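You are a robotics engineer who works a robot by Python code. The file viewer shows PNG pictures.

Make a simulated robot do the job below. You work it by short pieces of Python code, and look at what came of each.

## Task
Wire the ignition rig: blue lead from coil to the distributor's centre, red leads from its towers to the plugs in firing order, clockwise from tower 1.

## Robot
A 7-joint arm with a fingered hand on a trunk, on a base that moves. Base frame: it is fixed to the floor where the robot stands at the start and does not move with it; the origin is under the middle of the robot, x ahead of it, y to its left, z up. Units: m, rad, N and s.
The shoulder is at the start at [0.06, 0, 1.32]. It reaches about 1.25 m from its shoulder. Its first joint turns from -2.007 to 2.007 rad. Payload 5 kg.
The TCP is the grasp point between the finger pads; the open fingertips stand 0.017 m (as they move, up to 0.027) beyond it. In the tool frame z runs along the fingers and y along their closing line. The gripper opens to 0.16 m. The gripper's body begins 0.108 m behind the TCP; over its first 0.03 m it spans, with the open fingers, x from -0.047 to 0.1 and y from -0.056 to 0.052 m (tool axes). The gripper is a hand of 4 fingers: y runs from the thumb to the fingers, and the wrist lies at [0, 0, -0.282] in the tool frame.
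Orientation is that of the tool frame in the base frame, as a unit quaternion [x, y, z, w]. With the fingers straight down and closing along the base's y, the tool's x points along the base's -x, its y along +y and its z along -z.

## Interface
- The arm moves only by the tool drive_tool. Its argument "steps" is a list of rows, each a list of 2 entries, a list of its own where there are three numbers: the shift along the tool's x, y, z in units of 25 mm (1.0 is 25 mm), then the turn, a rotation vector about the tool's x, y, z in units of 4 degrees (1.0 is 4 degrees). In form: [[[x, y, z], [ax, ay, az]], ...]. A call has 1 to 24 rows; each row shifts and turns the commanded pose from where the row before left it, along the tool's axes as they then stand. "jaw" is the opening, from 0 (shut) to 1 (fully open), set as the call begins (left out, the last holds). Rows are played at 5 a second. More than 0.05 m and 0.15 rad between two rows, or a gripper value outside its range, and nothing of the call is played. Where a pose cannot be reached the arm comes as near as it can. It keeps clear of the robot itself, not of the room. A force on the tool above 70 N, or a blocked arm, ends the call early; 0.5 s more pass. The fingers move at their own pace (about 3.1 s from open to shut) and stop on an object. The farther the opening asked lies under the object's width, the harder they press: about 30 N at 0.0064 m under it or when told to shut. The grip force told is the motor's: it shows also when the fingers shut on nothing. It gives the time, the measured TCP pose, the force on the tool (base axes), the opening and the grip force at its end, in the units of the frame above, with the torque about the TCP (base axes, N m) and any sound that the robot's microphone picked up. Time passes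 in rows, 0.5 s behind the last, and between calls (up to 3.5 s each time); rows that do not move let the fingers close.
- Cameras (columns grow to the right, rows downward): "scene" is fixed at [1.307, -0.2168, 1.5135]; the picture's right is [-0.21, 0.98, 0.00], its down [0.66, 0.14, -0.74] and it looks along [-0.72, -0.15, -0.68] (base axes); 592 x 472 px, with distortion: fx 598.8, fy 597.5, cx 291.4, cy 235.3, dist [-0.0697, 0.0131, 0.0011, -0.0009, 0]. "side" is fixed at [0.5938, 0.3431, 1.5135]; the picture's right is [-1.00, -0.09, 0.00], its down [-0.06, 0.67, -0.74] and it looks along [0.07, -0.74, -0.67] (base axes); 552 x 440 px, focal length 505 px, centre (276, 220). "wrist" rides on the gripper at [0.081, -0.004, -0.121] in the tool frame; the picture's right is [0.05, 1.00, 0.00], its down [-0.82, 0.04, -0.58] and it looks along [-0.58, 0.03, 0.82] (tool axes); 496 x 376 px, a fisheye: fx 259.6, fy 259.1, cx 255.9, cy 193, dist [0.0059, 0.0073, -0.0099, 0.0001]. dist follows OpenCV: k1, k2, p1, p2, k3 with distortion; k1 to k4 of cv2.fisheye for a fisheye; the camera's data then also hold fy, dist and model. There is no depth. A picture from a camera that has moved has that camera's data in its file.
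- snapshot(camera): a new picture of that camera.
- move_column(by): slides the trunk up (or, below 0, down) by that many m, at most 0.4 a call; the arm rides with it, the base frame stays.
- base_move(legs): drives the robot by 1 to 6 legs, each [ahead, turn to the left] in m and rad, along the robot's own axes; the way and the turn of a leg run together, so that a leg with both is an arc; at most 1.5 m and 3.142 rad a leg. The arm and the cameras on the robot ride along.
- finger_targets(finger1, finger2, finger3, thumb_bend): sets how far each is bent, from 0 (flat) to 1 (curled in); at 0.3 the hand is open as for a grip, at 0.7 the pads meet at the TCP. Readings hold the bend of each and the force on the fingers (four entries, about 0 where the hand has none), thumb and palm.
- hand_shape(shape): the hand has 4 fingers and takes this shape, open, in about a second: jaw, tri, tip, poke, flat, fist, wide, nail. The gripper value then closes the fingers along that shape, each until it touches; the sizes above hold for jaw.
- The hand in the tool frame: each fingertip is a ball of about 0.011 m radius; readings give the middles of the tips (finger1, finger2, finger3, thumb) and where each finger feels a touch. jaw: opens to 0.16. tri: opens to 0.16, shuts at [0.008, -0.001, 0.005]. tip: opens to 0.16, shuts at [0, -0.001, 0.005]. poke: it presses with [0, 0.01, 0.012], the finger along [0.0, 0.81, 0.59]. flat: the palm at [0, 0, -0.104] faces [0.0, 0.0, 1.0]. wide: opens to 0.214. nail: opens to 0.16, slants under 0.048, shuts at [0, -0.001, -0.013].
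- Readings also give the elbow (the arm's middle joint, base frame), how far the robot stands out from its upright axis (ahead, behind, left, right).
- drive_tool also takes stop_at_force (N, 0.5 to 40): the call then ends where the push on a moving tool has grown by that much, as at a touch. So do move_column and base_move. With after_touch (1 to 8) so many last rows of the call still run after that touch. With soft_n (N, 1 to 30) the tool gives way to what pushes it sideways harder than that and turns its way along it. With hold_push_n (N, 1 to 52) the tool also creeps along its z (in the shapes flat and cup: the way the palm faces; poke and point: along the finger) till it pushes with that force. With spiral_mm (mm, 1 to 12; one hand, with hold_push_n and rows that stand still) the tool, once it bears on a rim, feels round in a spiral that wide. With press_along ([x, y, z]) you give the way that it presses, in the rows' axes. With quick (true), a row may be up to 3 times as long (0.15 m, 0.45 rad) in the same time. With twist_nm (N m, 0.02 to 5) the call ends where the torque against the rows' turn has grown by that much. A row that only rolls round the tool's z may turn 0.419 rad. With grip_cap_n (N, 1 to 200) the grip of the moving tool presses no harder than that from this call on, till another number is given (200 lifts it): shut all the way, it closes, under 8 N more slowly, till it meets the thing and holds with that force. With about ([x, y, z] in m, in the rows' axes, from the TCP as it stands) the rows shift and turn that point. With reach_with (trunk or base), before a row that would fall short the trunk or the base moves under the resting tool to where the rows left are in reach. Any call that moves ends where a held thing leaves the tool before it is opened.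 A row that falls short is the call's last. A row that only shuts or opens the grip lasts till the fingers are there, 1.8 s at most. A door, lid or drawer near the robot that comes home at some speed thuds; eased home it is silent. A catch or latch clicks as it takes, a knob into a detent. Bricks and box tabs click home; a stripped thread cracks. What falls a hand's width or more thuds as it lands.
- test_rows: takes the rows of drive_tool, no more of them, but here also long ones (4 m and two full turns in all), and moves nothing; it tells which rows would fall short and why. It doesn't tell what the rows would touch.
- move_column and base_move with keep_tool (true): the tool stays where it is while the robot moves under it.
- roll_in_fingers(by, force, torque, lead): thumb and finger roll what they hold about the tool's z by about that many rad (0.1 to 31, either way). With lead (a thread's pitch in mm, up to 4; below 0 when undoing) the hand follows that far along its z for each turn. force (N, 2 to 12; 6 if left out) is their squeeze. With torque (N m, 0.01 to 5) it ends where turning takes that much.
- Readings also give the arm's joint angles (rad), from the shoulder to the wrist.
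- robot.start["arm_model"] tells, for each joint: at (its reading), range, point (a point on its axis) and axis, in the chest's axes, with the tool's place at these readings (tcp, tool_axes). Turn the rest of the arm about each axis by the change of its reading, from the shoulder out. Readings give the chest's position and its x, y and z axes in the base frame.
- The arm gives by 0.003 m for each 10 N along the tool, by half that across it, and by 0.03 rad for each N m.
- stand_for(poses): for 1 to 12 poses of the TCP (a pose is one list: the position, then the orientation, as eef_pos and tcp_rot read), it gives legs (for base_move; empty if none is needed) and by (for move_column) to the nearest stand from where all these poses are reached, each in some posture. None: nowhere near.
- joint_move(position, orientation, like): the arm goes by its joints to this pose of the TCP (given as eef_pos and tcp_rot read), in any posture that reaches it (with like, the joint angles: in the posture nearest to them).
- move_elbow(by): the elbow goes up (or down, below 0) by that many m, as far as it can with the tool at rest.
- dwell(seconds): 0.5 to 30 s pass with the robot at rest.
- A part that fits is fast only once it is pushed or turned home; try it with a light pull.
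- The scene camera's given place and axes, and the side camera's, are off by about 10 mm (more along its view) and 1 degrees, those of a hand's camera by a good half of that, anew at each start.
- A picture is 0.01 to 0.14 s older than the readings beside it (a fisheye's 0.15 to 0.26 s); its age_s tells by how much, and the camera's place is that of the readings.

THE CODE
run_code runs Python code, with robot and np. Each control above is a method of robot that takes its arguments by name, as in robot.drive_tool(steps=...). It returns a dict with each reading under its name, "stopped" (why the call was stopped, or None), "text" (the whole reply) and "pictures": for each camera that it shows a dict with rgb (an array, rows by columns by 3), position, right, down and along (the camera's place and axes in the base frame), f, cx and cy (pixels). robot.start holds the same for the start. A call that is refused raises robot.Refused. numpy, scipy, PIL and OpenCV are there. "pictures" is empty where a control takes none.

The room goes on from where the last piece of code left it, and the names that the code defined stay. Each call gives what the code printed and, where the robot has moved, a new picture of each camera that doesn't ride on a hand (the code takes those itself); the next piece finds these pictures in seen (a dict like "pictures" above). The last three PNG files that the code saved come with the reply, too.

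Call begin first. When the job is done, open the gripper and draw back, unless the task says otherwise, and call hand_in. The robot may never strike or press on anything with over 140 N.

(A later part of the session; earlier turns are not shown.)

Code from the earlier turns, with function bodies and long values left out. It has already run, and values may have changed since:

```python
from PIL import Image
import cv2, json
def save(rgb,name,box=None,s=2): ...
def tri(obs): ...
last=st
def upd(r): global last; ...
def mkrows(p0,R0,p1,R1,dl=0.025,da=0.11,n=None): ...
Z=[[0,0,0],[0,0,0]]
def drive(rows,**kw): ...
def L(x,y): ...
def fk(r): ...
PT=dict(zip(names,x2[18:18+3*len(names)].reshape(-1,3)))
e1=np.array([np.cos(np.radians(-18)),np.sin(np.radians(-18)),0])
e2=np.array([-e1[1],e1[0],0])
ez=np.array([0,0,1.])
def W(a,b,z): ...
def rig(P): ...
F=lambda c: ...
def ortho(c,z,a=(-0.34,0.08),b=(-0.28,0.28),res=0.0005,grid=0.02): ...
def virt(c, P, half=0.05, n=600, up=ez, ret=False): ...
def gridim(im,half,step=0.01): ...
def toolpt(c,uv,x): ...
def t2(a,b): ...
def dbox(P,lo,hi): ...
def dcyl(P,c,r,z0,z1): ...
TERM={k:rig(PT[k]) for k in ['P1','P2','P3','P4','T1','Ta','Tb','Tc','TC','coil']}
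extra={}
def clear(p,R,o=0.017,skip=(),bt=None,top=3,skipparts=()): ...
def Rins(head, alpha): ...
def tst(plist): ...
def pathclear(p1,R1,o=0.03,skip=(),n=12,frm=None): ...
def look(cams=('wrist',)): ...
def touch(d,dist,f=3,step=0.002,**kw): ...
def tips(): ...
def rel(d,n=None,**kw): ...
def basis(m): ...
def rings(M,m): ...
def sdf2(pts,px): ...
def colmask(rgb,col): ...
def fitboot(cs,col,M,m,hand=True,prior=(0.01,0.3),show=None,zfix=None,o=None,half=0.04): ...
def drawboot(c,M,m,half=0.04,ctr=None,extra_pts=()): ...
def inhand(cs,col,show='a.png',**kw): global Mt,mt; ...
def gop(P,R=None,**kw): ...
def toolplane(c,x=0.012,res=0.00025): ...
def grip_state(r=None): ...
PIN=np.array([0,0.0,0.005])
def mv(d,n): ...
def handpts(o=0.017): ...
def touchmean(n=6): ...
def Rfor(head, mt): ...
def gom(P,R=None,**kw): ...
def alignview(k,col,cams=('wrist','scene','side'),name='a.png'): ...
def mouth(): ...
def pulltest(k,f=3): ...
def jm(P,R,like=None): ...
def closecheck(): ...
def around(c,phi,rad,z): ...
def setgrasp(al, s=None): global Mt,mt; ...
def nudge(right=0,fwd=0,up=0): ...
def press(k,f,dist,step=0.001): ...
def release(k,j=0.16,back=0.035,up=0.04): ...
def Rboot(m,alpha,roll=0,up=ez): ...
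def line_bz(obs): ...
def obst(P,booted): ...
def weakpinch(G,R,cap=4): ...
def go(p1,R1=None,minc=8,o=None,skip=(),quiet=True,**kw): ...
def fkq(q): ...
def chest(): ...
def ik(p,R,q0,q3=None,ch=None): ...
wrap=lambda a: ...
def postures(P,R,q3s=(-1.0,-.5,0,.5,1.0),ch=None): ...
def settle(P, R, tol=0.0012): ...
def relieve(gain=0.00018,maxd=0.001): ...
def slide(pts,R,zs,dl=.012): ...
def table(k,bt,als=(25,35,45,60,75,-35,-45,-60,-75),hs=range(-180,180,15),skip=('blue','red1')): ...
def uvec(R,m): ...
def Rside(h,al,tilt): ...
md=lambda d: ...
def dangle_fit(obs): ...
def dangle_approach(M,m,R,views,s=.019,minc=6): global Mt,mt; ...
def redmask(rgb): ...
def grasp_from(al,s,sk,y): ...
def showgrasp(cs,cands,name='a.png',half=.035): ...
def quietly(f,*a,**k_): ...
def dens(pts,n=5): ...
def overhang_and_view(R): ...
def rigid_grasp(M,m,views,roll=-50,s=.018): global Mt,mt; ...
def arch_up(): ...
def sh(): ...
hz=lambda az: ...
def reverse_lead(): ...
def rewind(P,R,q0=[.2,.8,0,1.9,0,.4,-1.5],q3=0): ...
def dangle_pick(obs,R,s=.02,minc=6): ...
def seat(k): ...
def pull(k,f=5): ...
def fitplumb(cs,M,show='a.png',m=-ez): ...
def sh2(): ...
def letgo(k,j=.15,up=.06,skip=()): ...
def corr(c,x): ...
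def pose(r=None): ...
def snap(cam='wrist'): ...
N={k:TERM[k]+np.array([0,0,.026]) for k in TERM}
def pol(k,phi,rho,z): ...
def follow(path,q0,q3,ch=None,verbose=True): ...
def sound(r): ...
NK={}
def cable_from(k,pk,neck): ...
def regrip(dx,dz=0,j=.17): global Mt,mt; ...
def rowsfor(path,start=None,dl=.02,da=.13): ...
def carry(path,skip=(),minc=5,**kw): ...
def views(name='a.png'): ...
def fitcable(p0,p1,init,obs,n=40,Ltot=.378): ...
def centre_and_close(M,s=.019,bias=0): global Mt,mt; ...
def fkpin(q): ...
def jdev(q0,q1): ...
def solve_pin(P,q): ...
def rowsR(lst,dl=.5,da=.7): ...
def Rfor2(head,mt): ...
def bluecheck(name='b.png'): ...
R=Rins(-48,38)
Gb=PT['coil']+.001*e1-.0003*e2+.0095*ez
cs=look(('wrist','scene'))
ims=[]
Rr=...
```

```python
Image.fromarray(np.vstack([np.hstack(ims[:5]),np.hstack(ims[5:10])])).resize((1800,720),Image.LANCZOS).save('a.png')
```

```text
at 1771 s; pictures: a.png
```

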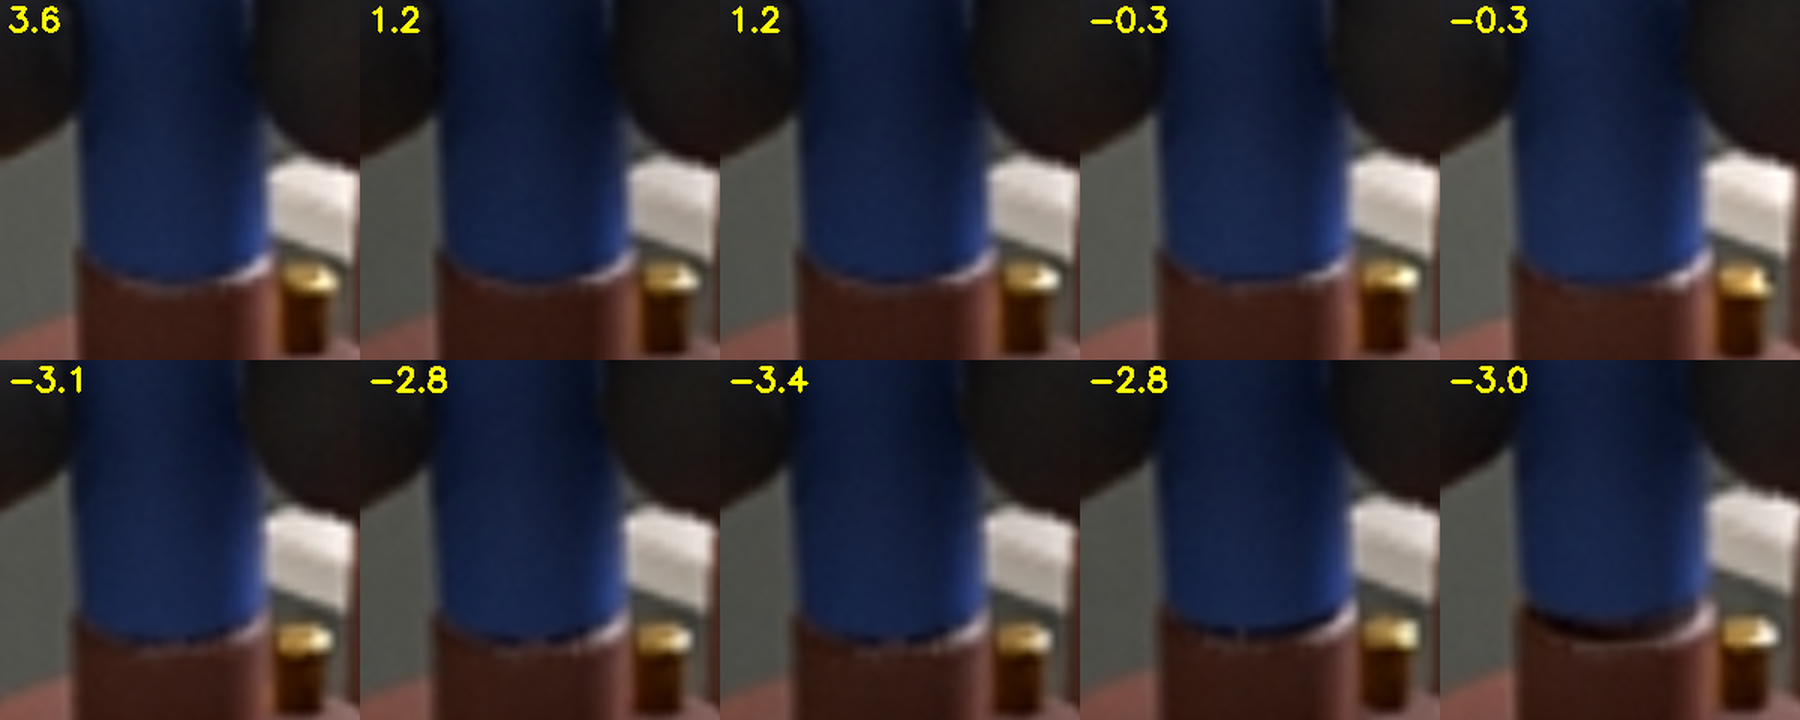

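```python
ims=[]
for i in range(10):
    p,Rr=pose();r0=drive(mkrows(p,Rr,p+.0006*ez,Rr,n=1)+[Z]*2)
    r=upd(robot.dwell(seconds=.5));f=r['mean force'];c=snap()
    print(i,round(mouth()[2]*1000-PT['coil'][2]*1000,1),r0['contact_force'],f,r0.get('heard'),r.get('heard'))
    im=virt(c,PT['coil']-.008*ez,.016,360);cv2.putText(im,f'{f[2]:.1f}',(5,30),0,1,(255,255,0),2);ims.append(im)
    if f[2]<-5.5:break
while len(ims)<10:ims.append(ims[0]*0)
Image.fromarray(np.vstack([np.hstack(ims[:5]),np.hstack(ims[5:10])])).save('d.png')
```

```text
0 -11.4 [-0.8, 1.9, -4.0] [-1.5, 1.88, -3.19] None None
1 -11.4 [-0.5, 2.9, -2.5] [0.31, 2.01, -3.09] None None
2 -11.4 [0.0, 2.6, -3.5] [-0.26, 2.31, -3.0] None None
3 -6.8 [-1.3, 1.7, -0.1] [0.1, 1.5, -0.09] None None
4 -7.7 [0.8, 0.2, 2.1] [0.8, 0.07, 2.45] pop None
5 -7.6 [0.5, -0.4, 1.3] [0.14, 0.06, 0.79] None None
6 -7.6 [0.6, -0.9, 1.2] [0.09, -0.61, 1.32] None None
7 -4.9 [-0.2, 0.0, 0.0] [0.04, -0.25, -0.75] None None
8 -4.7 [1.4, 0.6, -0.1] [1.63, -0.19, -0.23] None None
9 -5.1 [0.4, 1.5, 0.2] [0.63, 1.15, -0.07] None None
at 1784 s; pictures: scene, side, d.png
```

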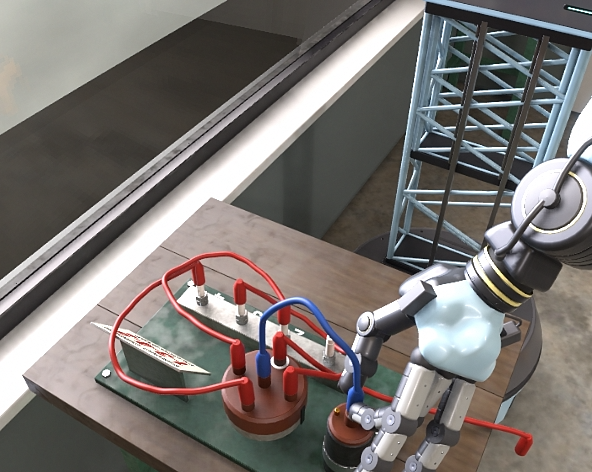

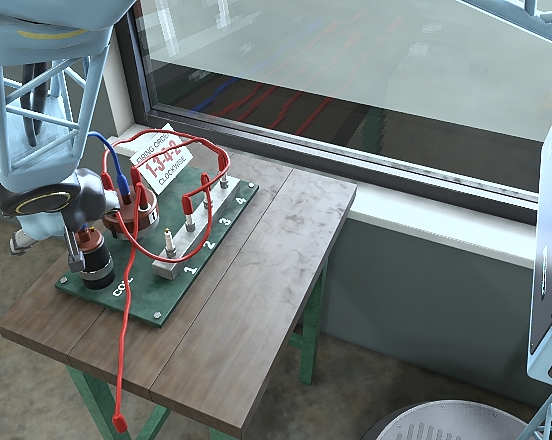

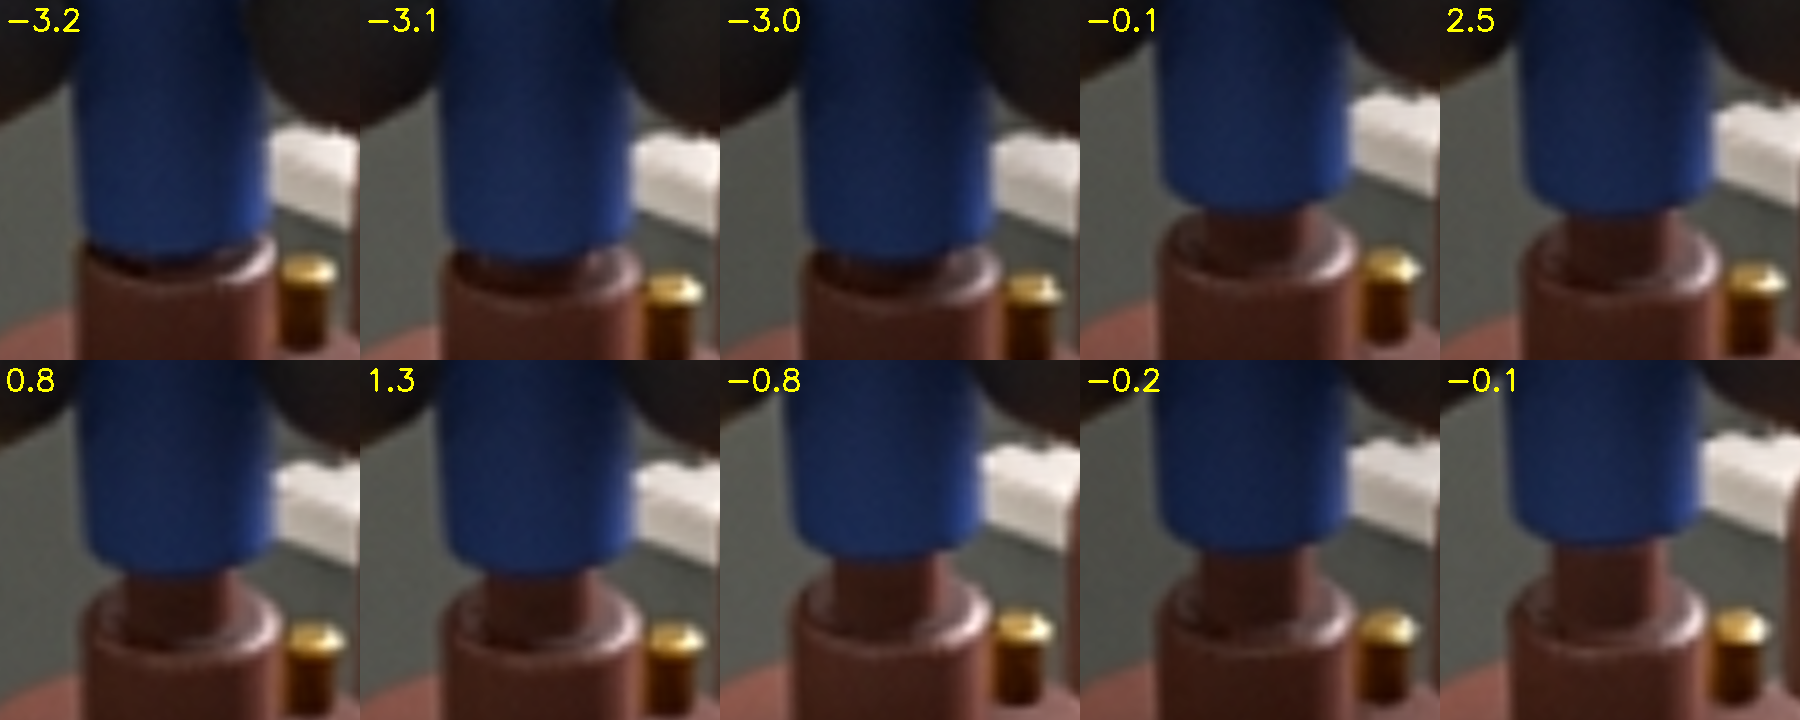

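```python
relieve()
heard=False
for f in(4,12,16,20):
    r=press('coil',f,.014,.0006)
    if r.get('heard'):heard=True;break
    relieve()
print(heard)
if heard: r=press('coil',10,.006,.0005)
cs=look(('wrist','scene'));Image.fromarray(np.hstack([virt(c,PT['coil']+.008*ez,.04,600) for c in cs])).save('a.png')
```

```text
side force [ 0.4  1.3 -0.1] shift [0.07 0.23 0.  ]
press 4 mouth-PT [-1.2  0.9 -7.4] F [-0.5, -0.7, 1.9] T [-0.04, 0.03, 0.0] ff [0.0, 24.9, 0.0, 0.0, 25.1, 0.0] HEARD None | stopped in row 8: the force on the tool 
  side force [ 0.2 -1.   0.8] shift [ 0.03 -0.17  0.  ]
press 12 mouth-PT [ -0.4  -0.2 -14.2] F [-1.6, -1.5, 1.5] T [-0.03, 0.01, 0.01] ff [0.1, 25.0, 0.1, 0.0, 26.2, 0.0] HEARD snap | stopped in row 22: the force on the tool
True
press 10 mouth-PT [ -0.5  -0.2 -14.2] F [-1.4, -1.4, 2.2] T [-0.01, -0.01, 0.01] ff [0.0, 25.1, 0.0, 0.1, 26.3, 0.0] HEARD None | stopped in row 10: the force on the tool
at 1795 s; pictures: scene, side, a.png
```

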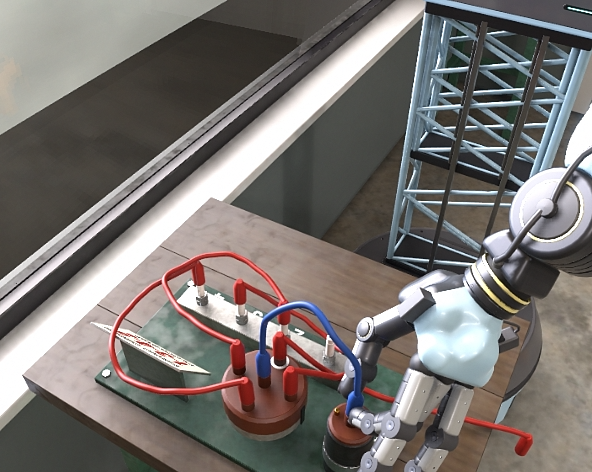

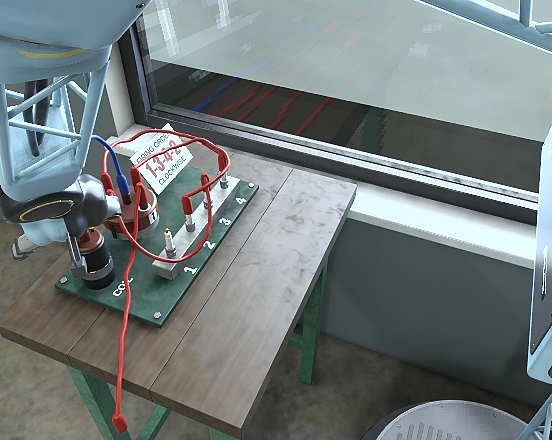

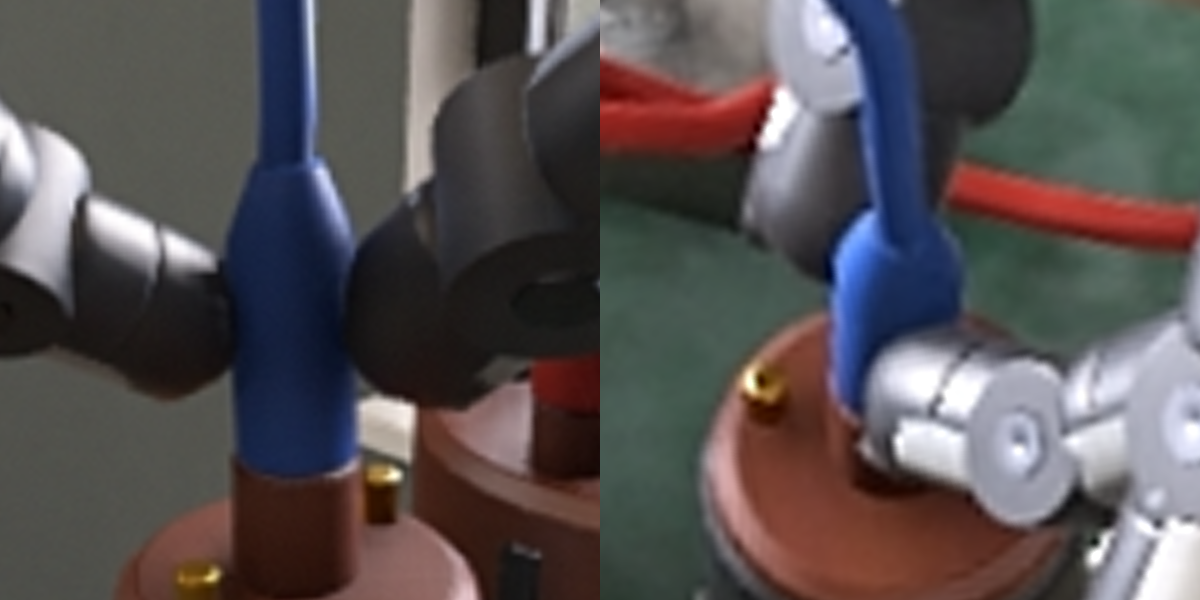

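```python
drive([Z]*2,jaw=.2);drive([Z]*3);grip_state()
p,Rr=pose()
go(p-.05*hz(-48)+.012*ez,Rr,skip=('coil','blue'),dl=.008,minc=2,stop_at_force=5)
w1,=look()
gop(W(-.06,.16,1.02),Rins(-62,42));w2,s1=look(('wrist','scene'))
def strip(cs_,ks,half=.025,n=360): return np.vstack([np.hstack([virt(c,PT[k]-.004*ez,half,n) for k in ks]) for c in cs_])
Image.fromarray(strip([w1,w2,s1],['coil','TC','Ta','Tb','T1'])).save('a.png')
```

```text
t 1798.0 op 0.0335 F 0.0 [0.0, 0.0, 0.1, 0.0, 0.1, 0.0] tips [[30.2, 123.5, -15.3], [1.0, 26.9, 6.4], [-29.5, 121.5, -12.5], [0.1, -29.6, 4.2]] touch [] 
at [-0.0338  0.1518  0.9618] err 1.9mm 0.1deg clr (19.3, 'nail', 'cs') F [0.0, -0.3, 0.8] q [-0.915, 1.051, -0.663, 1.831, -0.349, 0.269, 0.173] elb [-0.44  0.37  1.54]  
at [-0.0604  0.1597  1.0195] err 0.8mm 0.4deg clr (35.3, 'nail', 'coil') F [0.1, -0.3, 0.7] q [-1.002, 1.007, -0.724, 1.799, -0.264, 0.531, 0.291] elb [-0.48  0.39  1.56]
at 1803 s; pictures: scene, side, a.png
```

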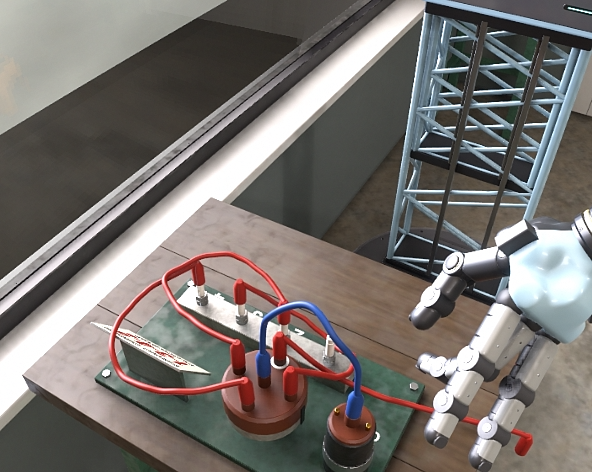

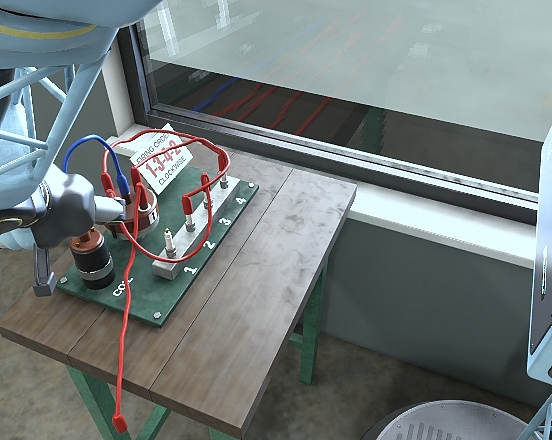

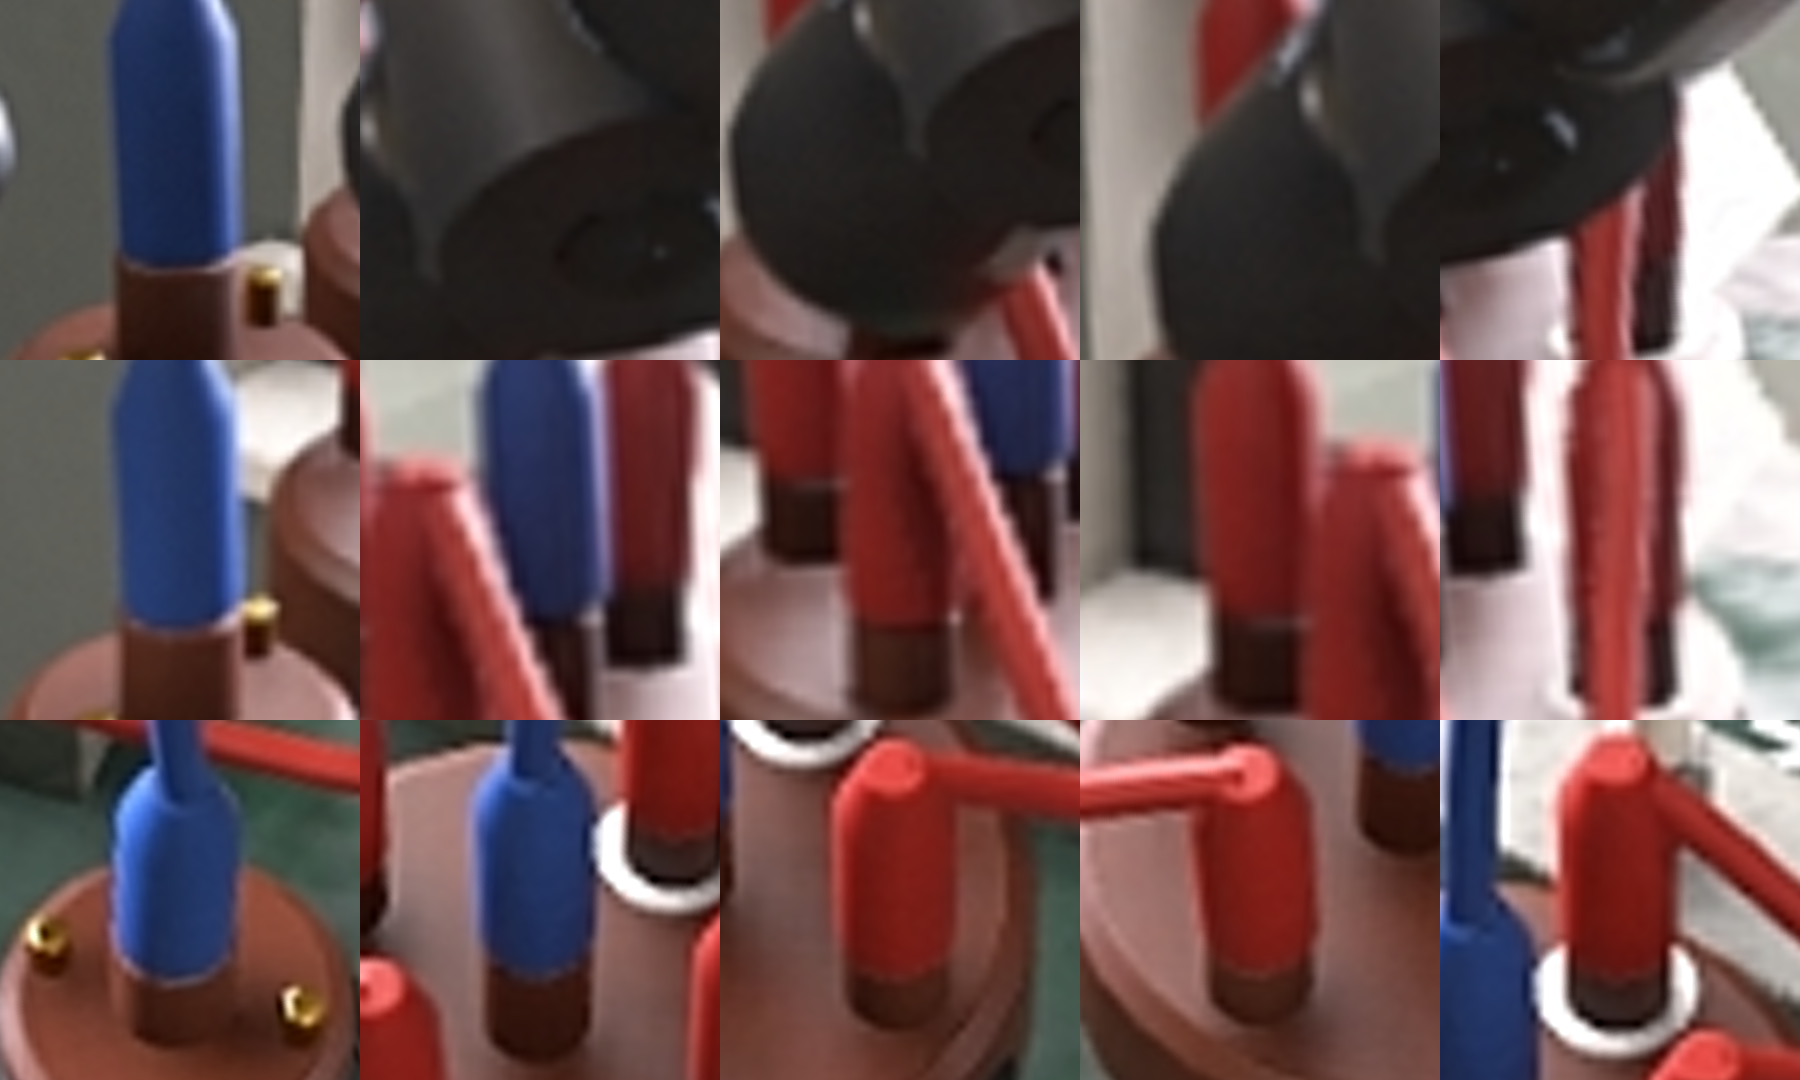

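```python
gop(W(-.12,.19,1.05),Rins(-62,12))
r=upd(robot.move_elbow(by=.2));print(r['joint angles'],rig(np.array(r['elbow'])),r['stopped'])
gop(W(-.15,.30,.93),Rins(0,15));wa,=look()
gop(W(-.16,.315,.88),Rins(-70,12));wb,s1,s2=look(('wrist','scene','side'))
Image.fromarray(np.hstack([wa['rgb'],wb['rgb']])).resize((1984,752),Image.LANCZOS).save('a.png')
```

```text
at [-0.1215  0.1917  1.0507] err 2.4mm 0.5deg clr (58.0, 'nail', 'coil') F [-0.2, 0.2, -0.1] q [-0.592, 0.672, -0.304, 1.904, -0.051, 0.555, -0.099] elb [-0.45  0.21  1.68]  
[-0.454, 0.653, -0.127, 1.902, -0.25, 0.572, 0.068] [-0.4349  0.1715  1.6912] None
at [-0.1504  0.2996  0.9318] err 1.8mm 0.4deg clr (101.3, 'i3', 'blue') F [0.4, -0.2, -0.1] q [-0.539, 0.815, -0.061, 1.998, -0.686, 0.127, -0.391] elb [-0.4   0.23  1.63]  
at [-0.1608  0.3165  0.8804] err 1.7mm 0.4deg clr (75.8, 'nail', 'red1') F [-0.1, -0.5, 0.2] q [-0.698, 0.977, -0.19, 1.77, -0.106, 0.452, 0.339] elb [-0.4   0.3   1.56]
at 1811 s; pictures: scene, side, a.png
```

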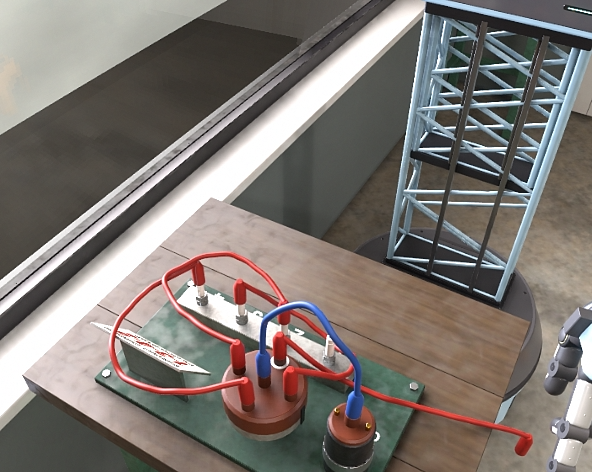

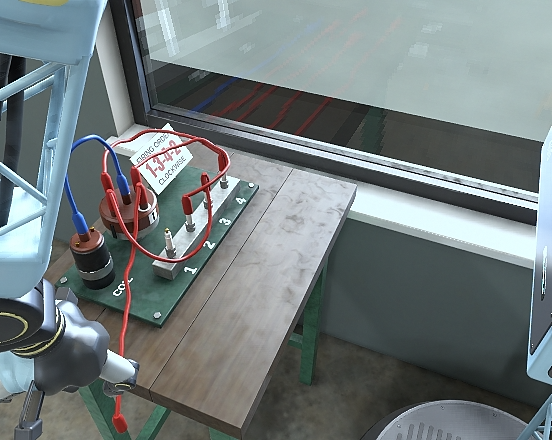

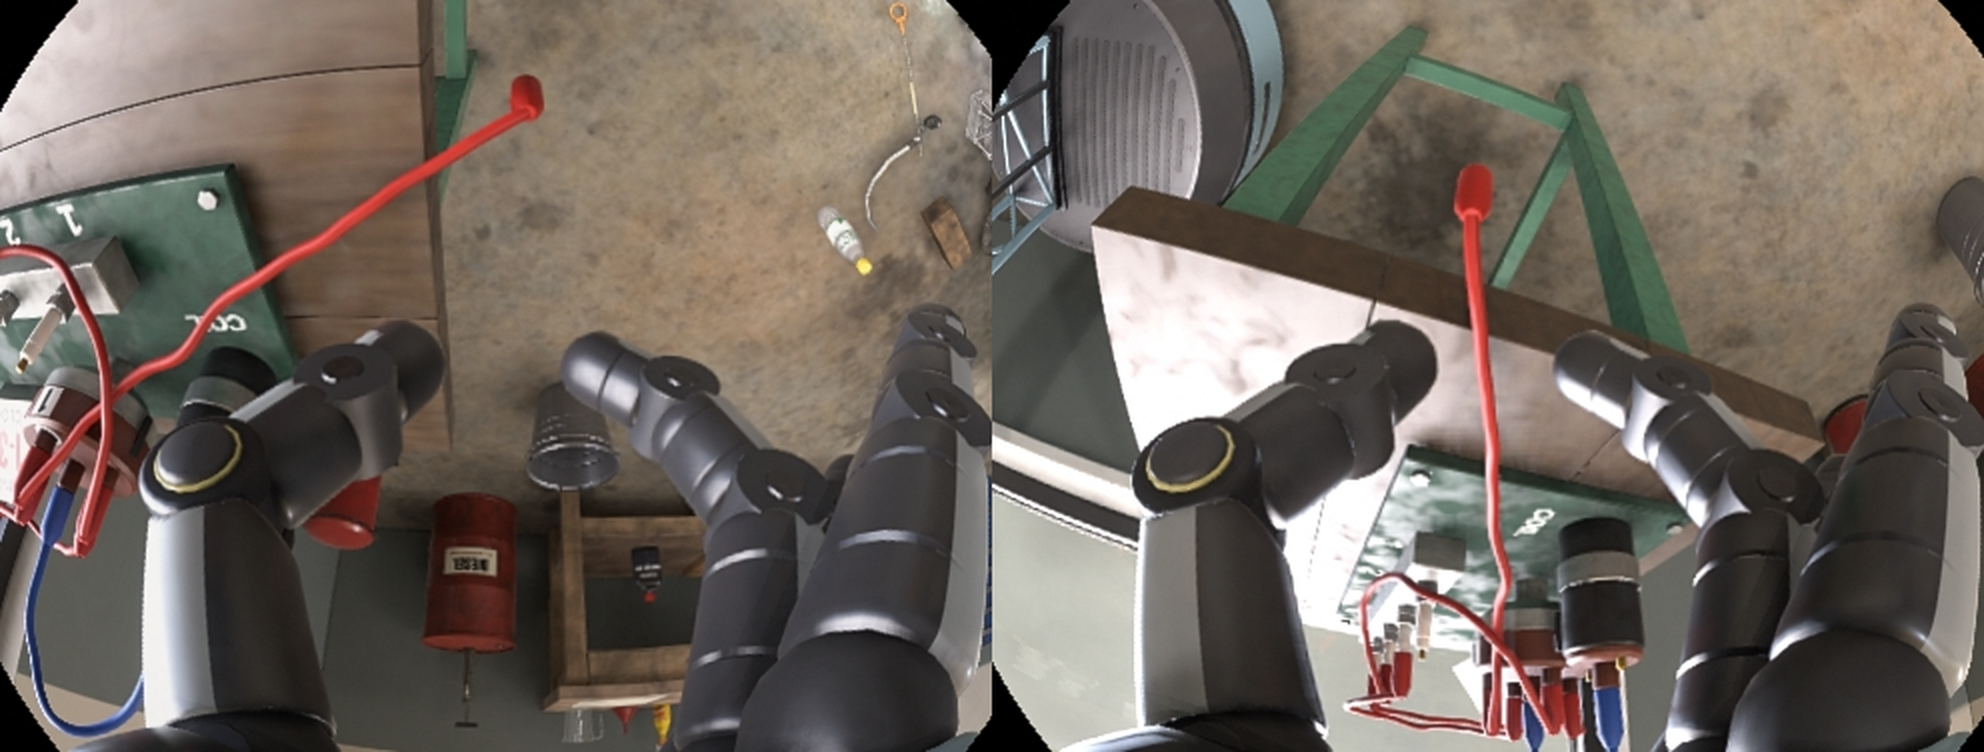

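```python
o1=[(wa,(527,113)),(wb,(1471,215))]
P,e=tri([(F(c),L(*uv)) for c,uv in o1]);NK['red1']=rig(P);print(rig(P),e)
extra['red1']=(dens(np.array([N['T1'],[-.052,.05,.905],[-.065,.1,.86],[-.095,.18,.825],[-.135,.26,.806],(NK['red1']+[-.135,.26,.806])/2+[0,0,.004]]),5),.004)
R=Rins(-72,10);print(clear(P-.018*ez-R@PIN,R,.032))
M,off=dangle_pick(o1,R,s=.0205,minc=3)
```

```text
[-0.1691  0.3064  0.7831] [1.0, 1.1]
[(21.4, 't', 'table'), (25.4, 'ttip', 'table'), (27.6, 'nail', 'table')]
neck [-0.1691  0.3064  0.7831] [1.0, 1.1]
mouth [-0.1696  0.3058  0.7443]
at [-0.1685  0.3052  0.8141] err 1.4mm 0.3deg clr (20.2, 'nail', 'red1') F [0.8, 0.0, 0.1] q [-0.653, 1.079, -0.155, 1.752, -0.082, 0.367, 0.337] elb [-0.37  0.3   1.51]  
at [-0.1701  0.3067  0.7849] err 1.1mm 0.1deg clr (17.0, 'ftip', 'red1') F [0.4, 0.5, -1.1] q [-0.656, 1.131, -0.157, 1.728, -0.079, 0.332, 0.347] elb [-0.36  0.31  1.49]  
at [-0.1666  0.3056  0.763 ] err 1.9mm 0.2deg clr (20.2, 't', 'table') F [0.4, 0.2, 0.0] q [-0.651, 1.173, -0.155, 1.7, -0.077, 0.318, 0.347] elb [-0.35  0.31  1.47]  
  settle err [-1.3  0.5 -0.3]
mouth [-0.1679  0.3053  0.7412]
boot grip pt in tool [-0.4  0.5  5.4]
  t 1820.5 op 0.0151 F 6.2 [0.0, 4.4, 0.0, 0.1, 4.4, 0.1] tips [[30.5, 96.8, 3.8], [-0.3, 16.0, 6.3], [-30.3, 95.0, 4.8], [0.5, -20.2, 2.5]] touch [None, [1.8, 8.2, 4.8], None, [1.4, -8.3, 3.9]] 
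touch mean [[1.9, 7.9, 4.8], [1.1, -8.6, 4.0]] sd 0.32 op 0.0151 ff [0.1, 4.3, 0.1, 0.0, 4.4, 0.0]
boot offset outward (mm) ~ -3.1
at 1824 s; pictures: scene, side, a.png, b.png
```

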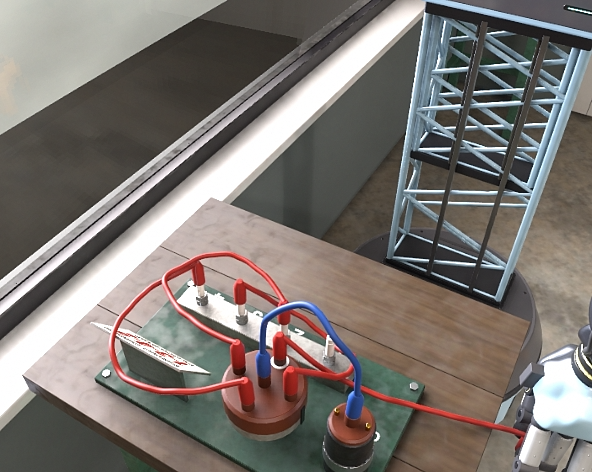

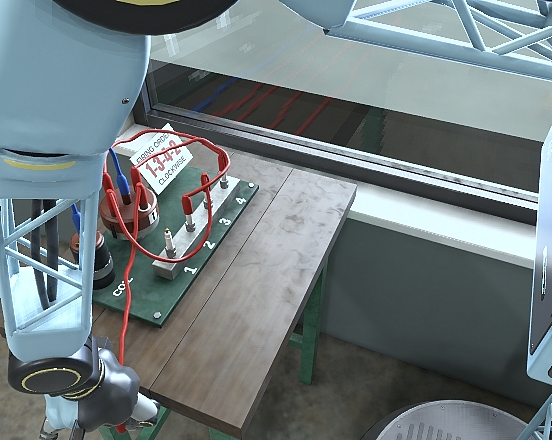

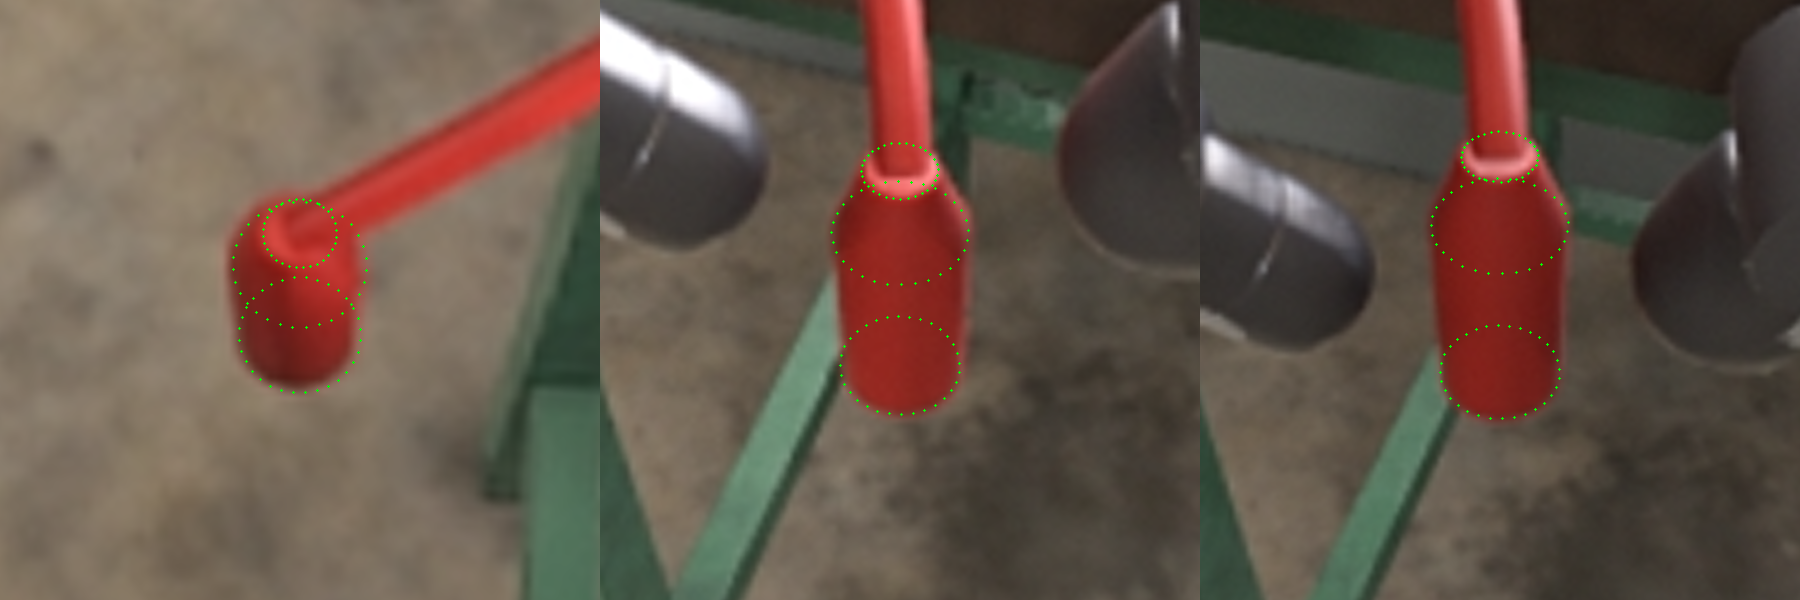

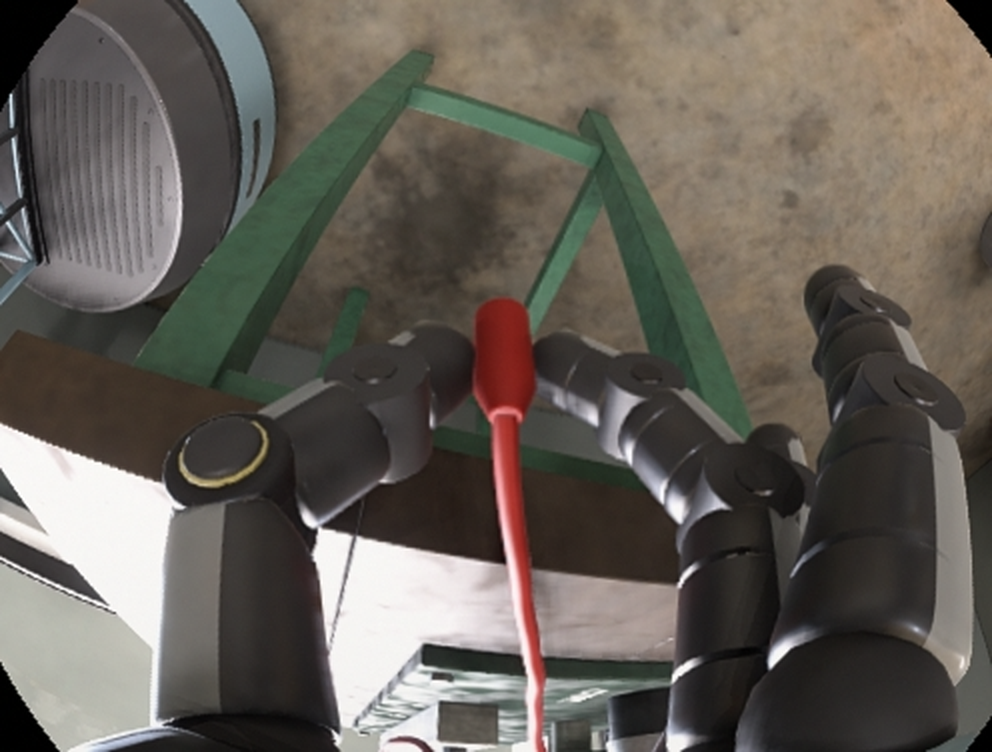

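```python
off=regrip(.0018)
path1=[(W(-.168,.305,.85),-68,10),(W(-.185,.275,.92),-55,8),(W(-.225,.21,.955),-20,6),(W(-.228,.125,.975),28,6),(W(-.18,.06,.98),70,8),(W(-.125,.035,.97),100,10),(PT['P1']+.03*ez,108,10),(PT['P1']+.006*ez,108,10)]
t=robot.test_rows(steps=rowsfor(path1,dl=.5,da=.7));print(t['text'].split('fingertips')[0])
for P,h,al in path1:
    R=Rins(h,al);print(rig(P).round(3),h,clear(P-R@PIN,R,.016,skip=('red1','P1'),top=3))
follow(path1,last['joint angles'],.7);
```

```text
t 1830.3 op 0.0142 F 6.1 [0.1, 4.9, 0.0, 0.1, 4.9, 0.1] tips [[29.6, 98.4, 3.6], [0.4, 15.1, 6.2], [-29.7, 98.9, 3.0], [0.4, -20.1, 4.6]] touch [None, [1.1, 7.3, 4.2], None, [-1.6, -9.9, 3.8]] 
touch mean [[1.1, 6.8, 5.1], [-1.2, -10.1, 3.9]] sd 0.34 op 0.0142 ff [0.0, 4.9, 0.0, 0.0, 4.9, 0.0]
boot offset outward (mm) ~ -0.0
every row is in reach

[-0.168  0.305  0.85 ] -68 [(47.1, 'nail', 'table'), (50.9, 'ttip', 'table'), (57.9, 't', 'table')]
[-0.185  0.275  0.92 ] -55 [(105.9, 'nail', 'table'), (108.5, 'ttip', 'table'), (111.2, 'ftip', 'table')]
[-0.225  0.21   0.955] -20 [(140.8, 'nail', 'table'), (143.5, 'ftip', 'table'), (143.5, 'ttip', 'table')]
[-0.228  0.125  0.975] 28 [(142.5, 'nail', 'red3'), (144.9, 'ttip', 'red3'), (148.4, 't', 'red3')]
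[-0.18  0.06  0.98] 70 [(93.2, 't', 'P2'), (95.4, 'ttip', 'P2'), (97.8, 'nail', 'P2')]
[-0.125  0.035  0.97 ] 100 [(49.9, 't', 'T1'), (57.6, 't', 'blue'), (62.0, 'ttip', 'T1')]
[-0.105  0.035  0.931] 108 [(26.7, 't', 'T1'), (30.2, 't', 'Ta'), (34.8, 't', 'red3')]
[-0.105  0.035  0.907] 108 [(19.4, 't', 'red3'), (22.1, 't', 'T1'), (25.5, 't', 'Ta')]
0 [-0.17  0.3   0.85] -68 [-0.    1.18  0.7   1.8  -1.34  0.84  1.15] [-0.26  0.06  1.48]
1 [-0.18  0.27  0.92] -55 [ 0.06  1.    0.7   1.95 -1.27  0.75  0.89] [-0.3   0.03  1.56]
2 [-0.22  0.21  0.96] -20 [ 0.21  0.86  0.7   2.17 -1.34  0.59  0.32] [-0.34 -0.03  1.62]
3 [-0.23  0.12  0.98] 28 [ 0.43  0.78  0.7   2.25 -1.29  0.45 -0.74] [-0.38 -0.1   1.65]
4 [-0.18  0.06  0.98] 70 [ 0.59  0.82  0.7   2.12 -0.91  0.46 -2.02] [-0.4  -0.16  1.64]
5 [-0.13  0.03  0.97] 100 [ 0.6   0.92  0.7   1.91 -0.69  0.61 -2.83] [-0.38 -0.19  1.59]
6 [-0.11  0.04  0.93] 108 [ 0.58  1.03  0.7   1.82 -0.75  0.65 -2.94] [-0.35 -0.19  1.55]
7 [-0.11  0.04  0.91] 108 [ 0.58  1.07  0.7   1.81 -0.81  0.64 -2.91] [-0.34 -0.2   1.53]
at 1833 s; pictures: scene, side
```

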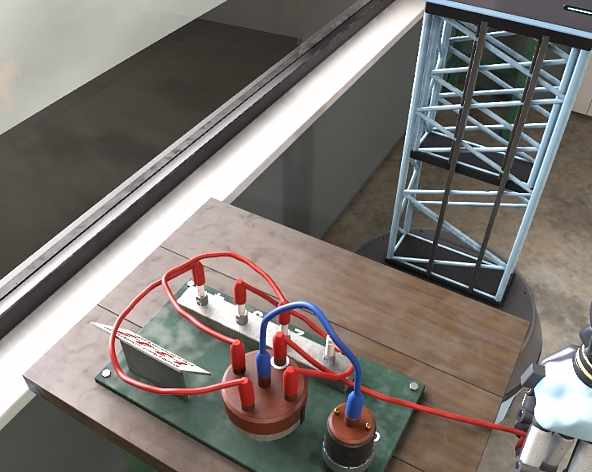

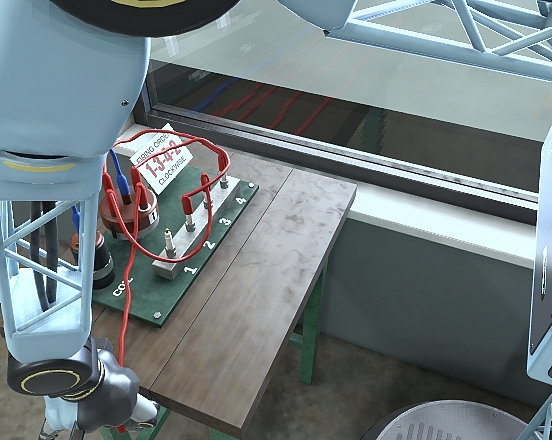

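```python
drive([Z]*3,jaw=0,grip_cap_n=25);grip_state()
carry(path1[:4],skip=('red1',))
cs=views();save(cs[1]['rgb'],'b.png')
```

```text
t 1834.2 op 0.0126 F 25.1 [0.0, 21.3, 0.0, 0.0, 21.5, 0.0] tips [[30.6, 96.4, 4.5], [0.4, 15.1, 6.2], [-30.1, 97.8, 2.4], [0.1, -18.0, 3.4]] touch [None, [1.5, 8.1, 5.6], None, [-1.2, -8.3, 4.5]] 
at [-0.1684  0.3062  0.8499] err 1.3mm 0.5deg clr (22.0, 't', 'table') F [-0.2, -0.3, -0.2] q [-0.648, 1.009, -0.15, 1.792, -0.115, 0.384, 0.283] elb [-0.38  0.29  1.55]  
    op 0.0126 [0.1, 21.4, 0.0, 0.0, 21.3, 0.0] [None, [0.001, 0.0079, 0.0048], None, [-0.0009, -0.0096, 0.0039]]
at [-0.1842  0.2736  0.9196] err 1.7mm 0.6deg clr (47.7, 'nail', 'table') F [0.4, -0.2, -0.6] q [-0.564, 0.838, -0.096, 1.955, -0.216, 0.335, 0.096] elb [-0.4   0.24  1.62]  
    op 0.0126 [0.1, 21.1, 0.0, 0.0, 21.2, 0.1] [None, [0.0012, 0.0079, 0.0051], None, [-0.0011, -0.0093, 0.0045]]
at [-0.2252  0.2103  0.9553] err 0.5mm 0.5deg clr (105.1, 'nail', 'table') F [-0.3, 1.5, -0.2] q [-0.319, 0.703, 0.068, 2.157, -0.487, 0.237, -0.377] elb [-0.4   0.14  1.67]  
    op 0.0126 [0.1, 21.2, 0.0, 0.0, 21.2, 0.0] [None, [0.0018, 0.0081, 0.0054], None, [-0.0012, -0.0089, 0.0049]]
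at [-0.2276  0.126   0.9755] err 1.2mm 0.2deg clr (137.2, 'ttip', 'P1') F [0.0, 0.1, 0.1] q [0.131, 0.668, 0.349, 2.244, -0.852, 0.237, -1.098] elb [-0.4  -0.    1.69]  
    op 0.0126 [0.0, 21.4, 0.0, 0.0, 21.3, 0.0] [None, [0.001, 0.0081, 0.0054], None, [-0.0011, -0.0091, 0.0036]]
at 1841 s; pictures: scene, side, a.png, b.png
```

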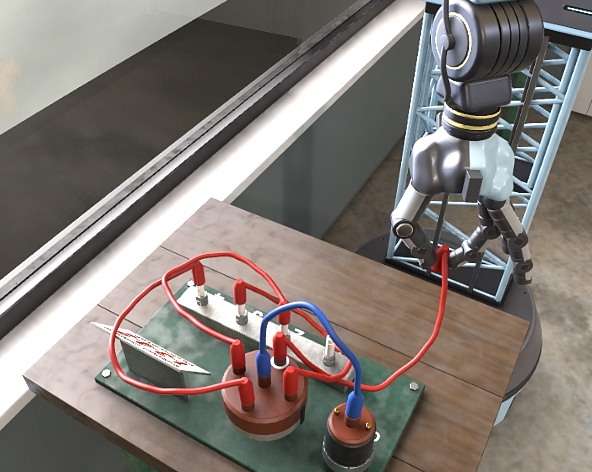

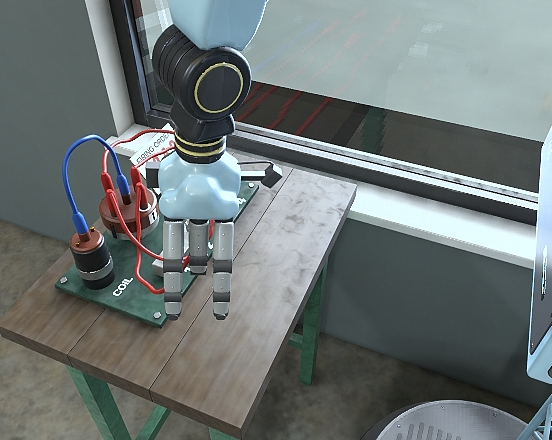

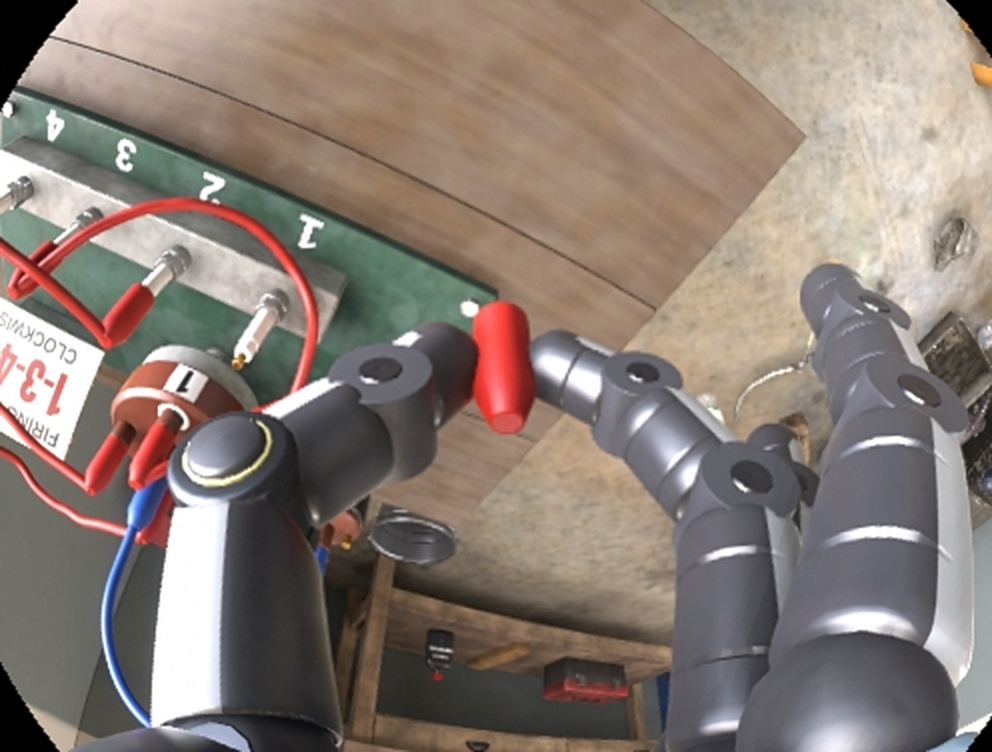

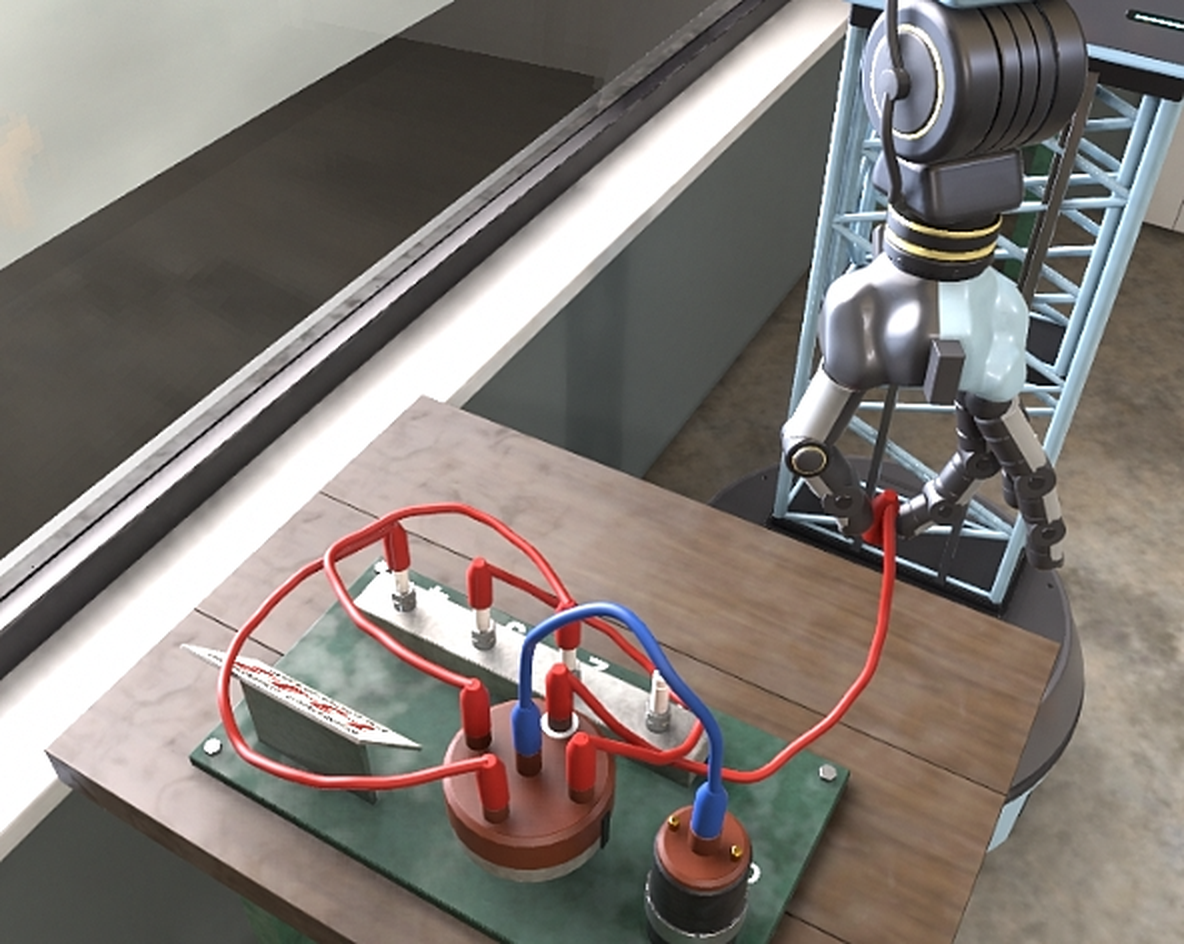

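```python
carry([(W(-.18,.06,.965),68,8),(W(-.12,.035,.955),100,10)],skip=('red1',))
cs=views('c.png');save(cs[1]['rgb'],'b.png')
showgrasp(cs,[(8,.0195,-2,-.001),(13,.0195,-2,-.001),(18,.0195,-2,-.001)])
```

```text
at [-0.1802  0.0582  0.9656] err 2.0mm 0.6deg clr (70.9, 'ttip', 'P1') F [0.5, -0.1, -0.5] q [0.59, 0.853, 0.7, 2.115, -0.976, 0.447, -1.939] elb [-0.39 -0.17  1.62]  
    op 0.0127 [0.0, 21.8, 0.0, 0.0, 21.7, 0.1] [None, [0.0005, 0.0078, 0.0049], None, [-0.0002, -0.0088, 0.0042]]
at [-0.1184  0.0355  0.9546] err 1.8mm 0.2deg clr (37.2, 'nail', 'P1') F [0.0, 0.5, 0.3] q [0.724, 1.075, 0.895, 1.888, -0.981, 0.738, -2.621] elb [-0.38 -0.25  1.53]  
    op 0.0128 [0.1, 21.8, 0.1, 0.0, 21.7, 0.0] [None, [0.0003, 0.0089, 0.0053], None, [-0.0009, -0.0093, 0.0039]]
at 1845 s; pictures: scene, side, c.png, b.png, a.png
```

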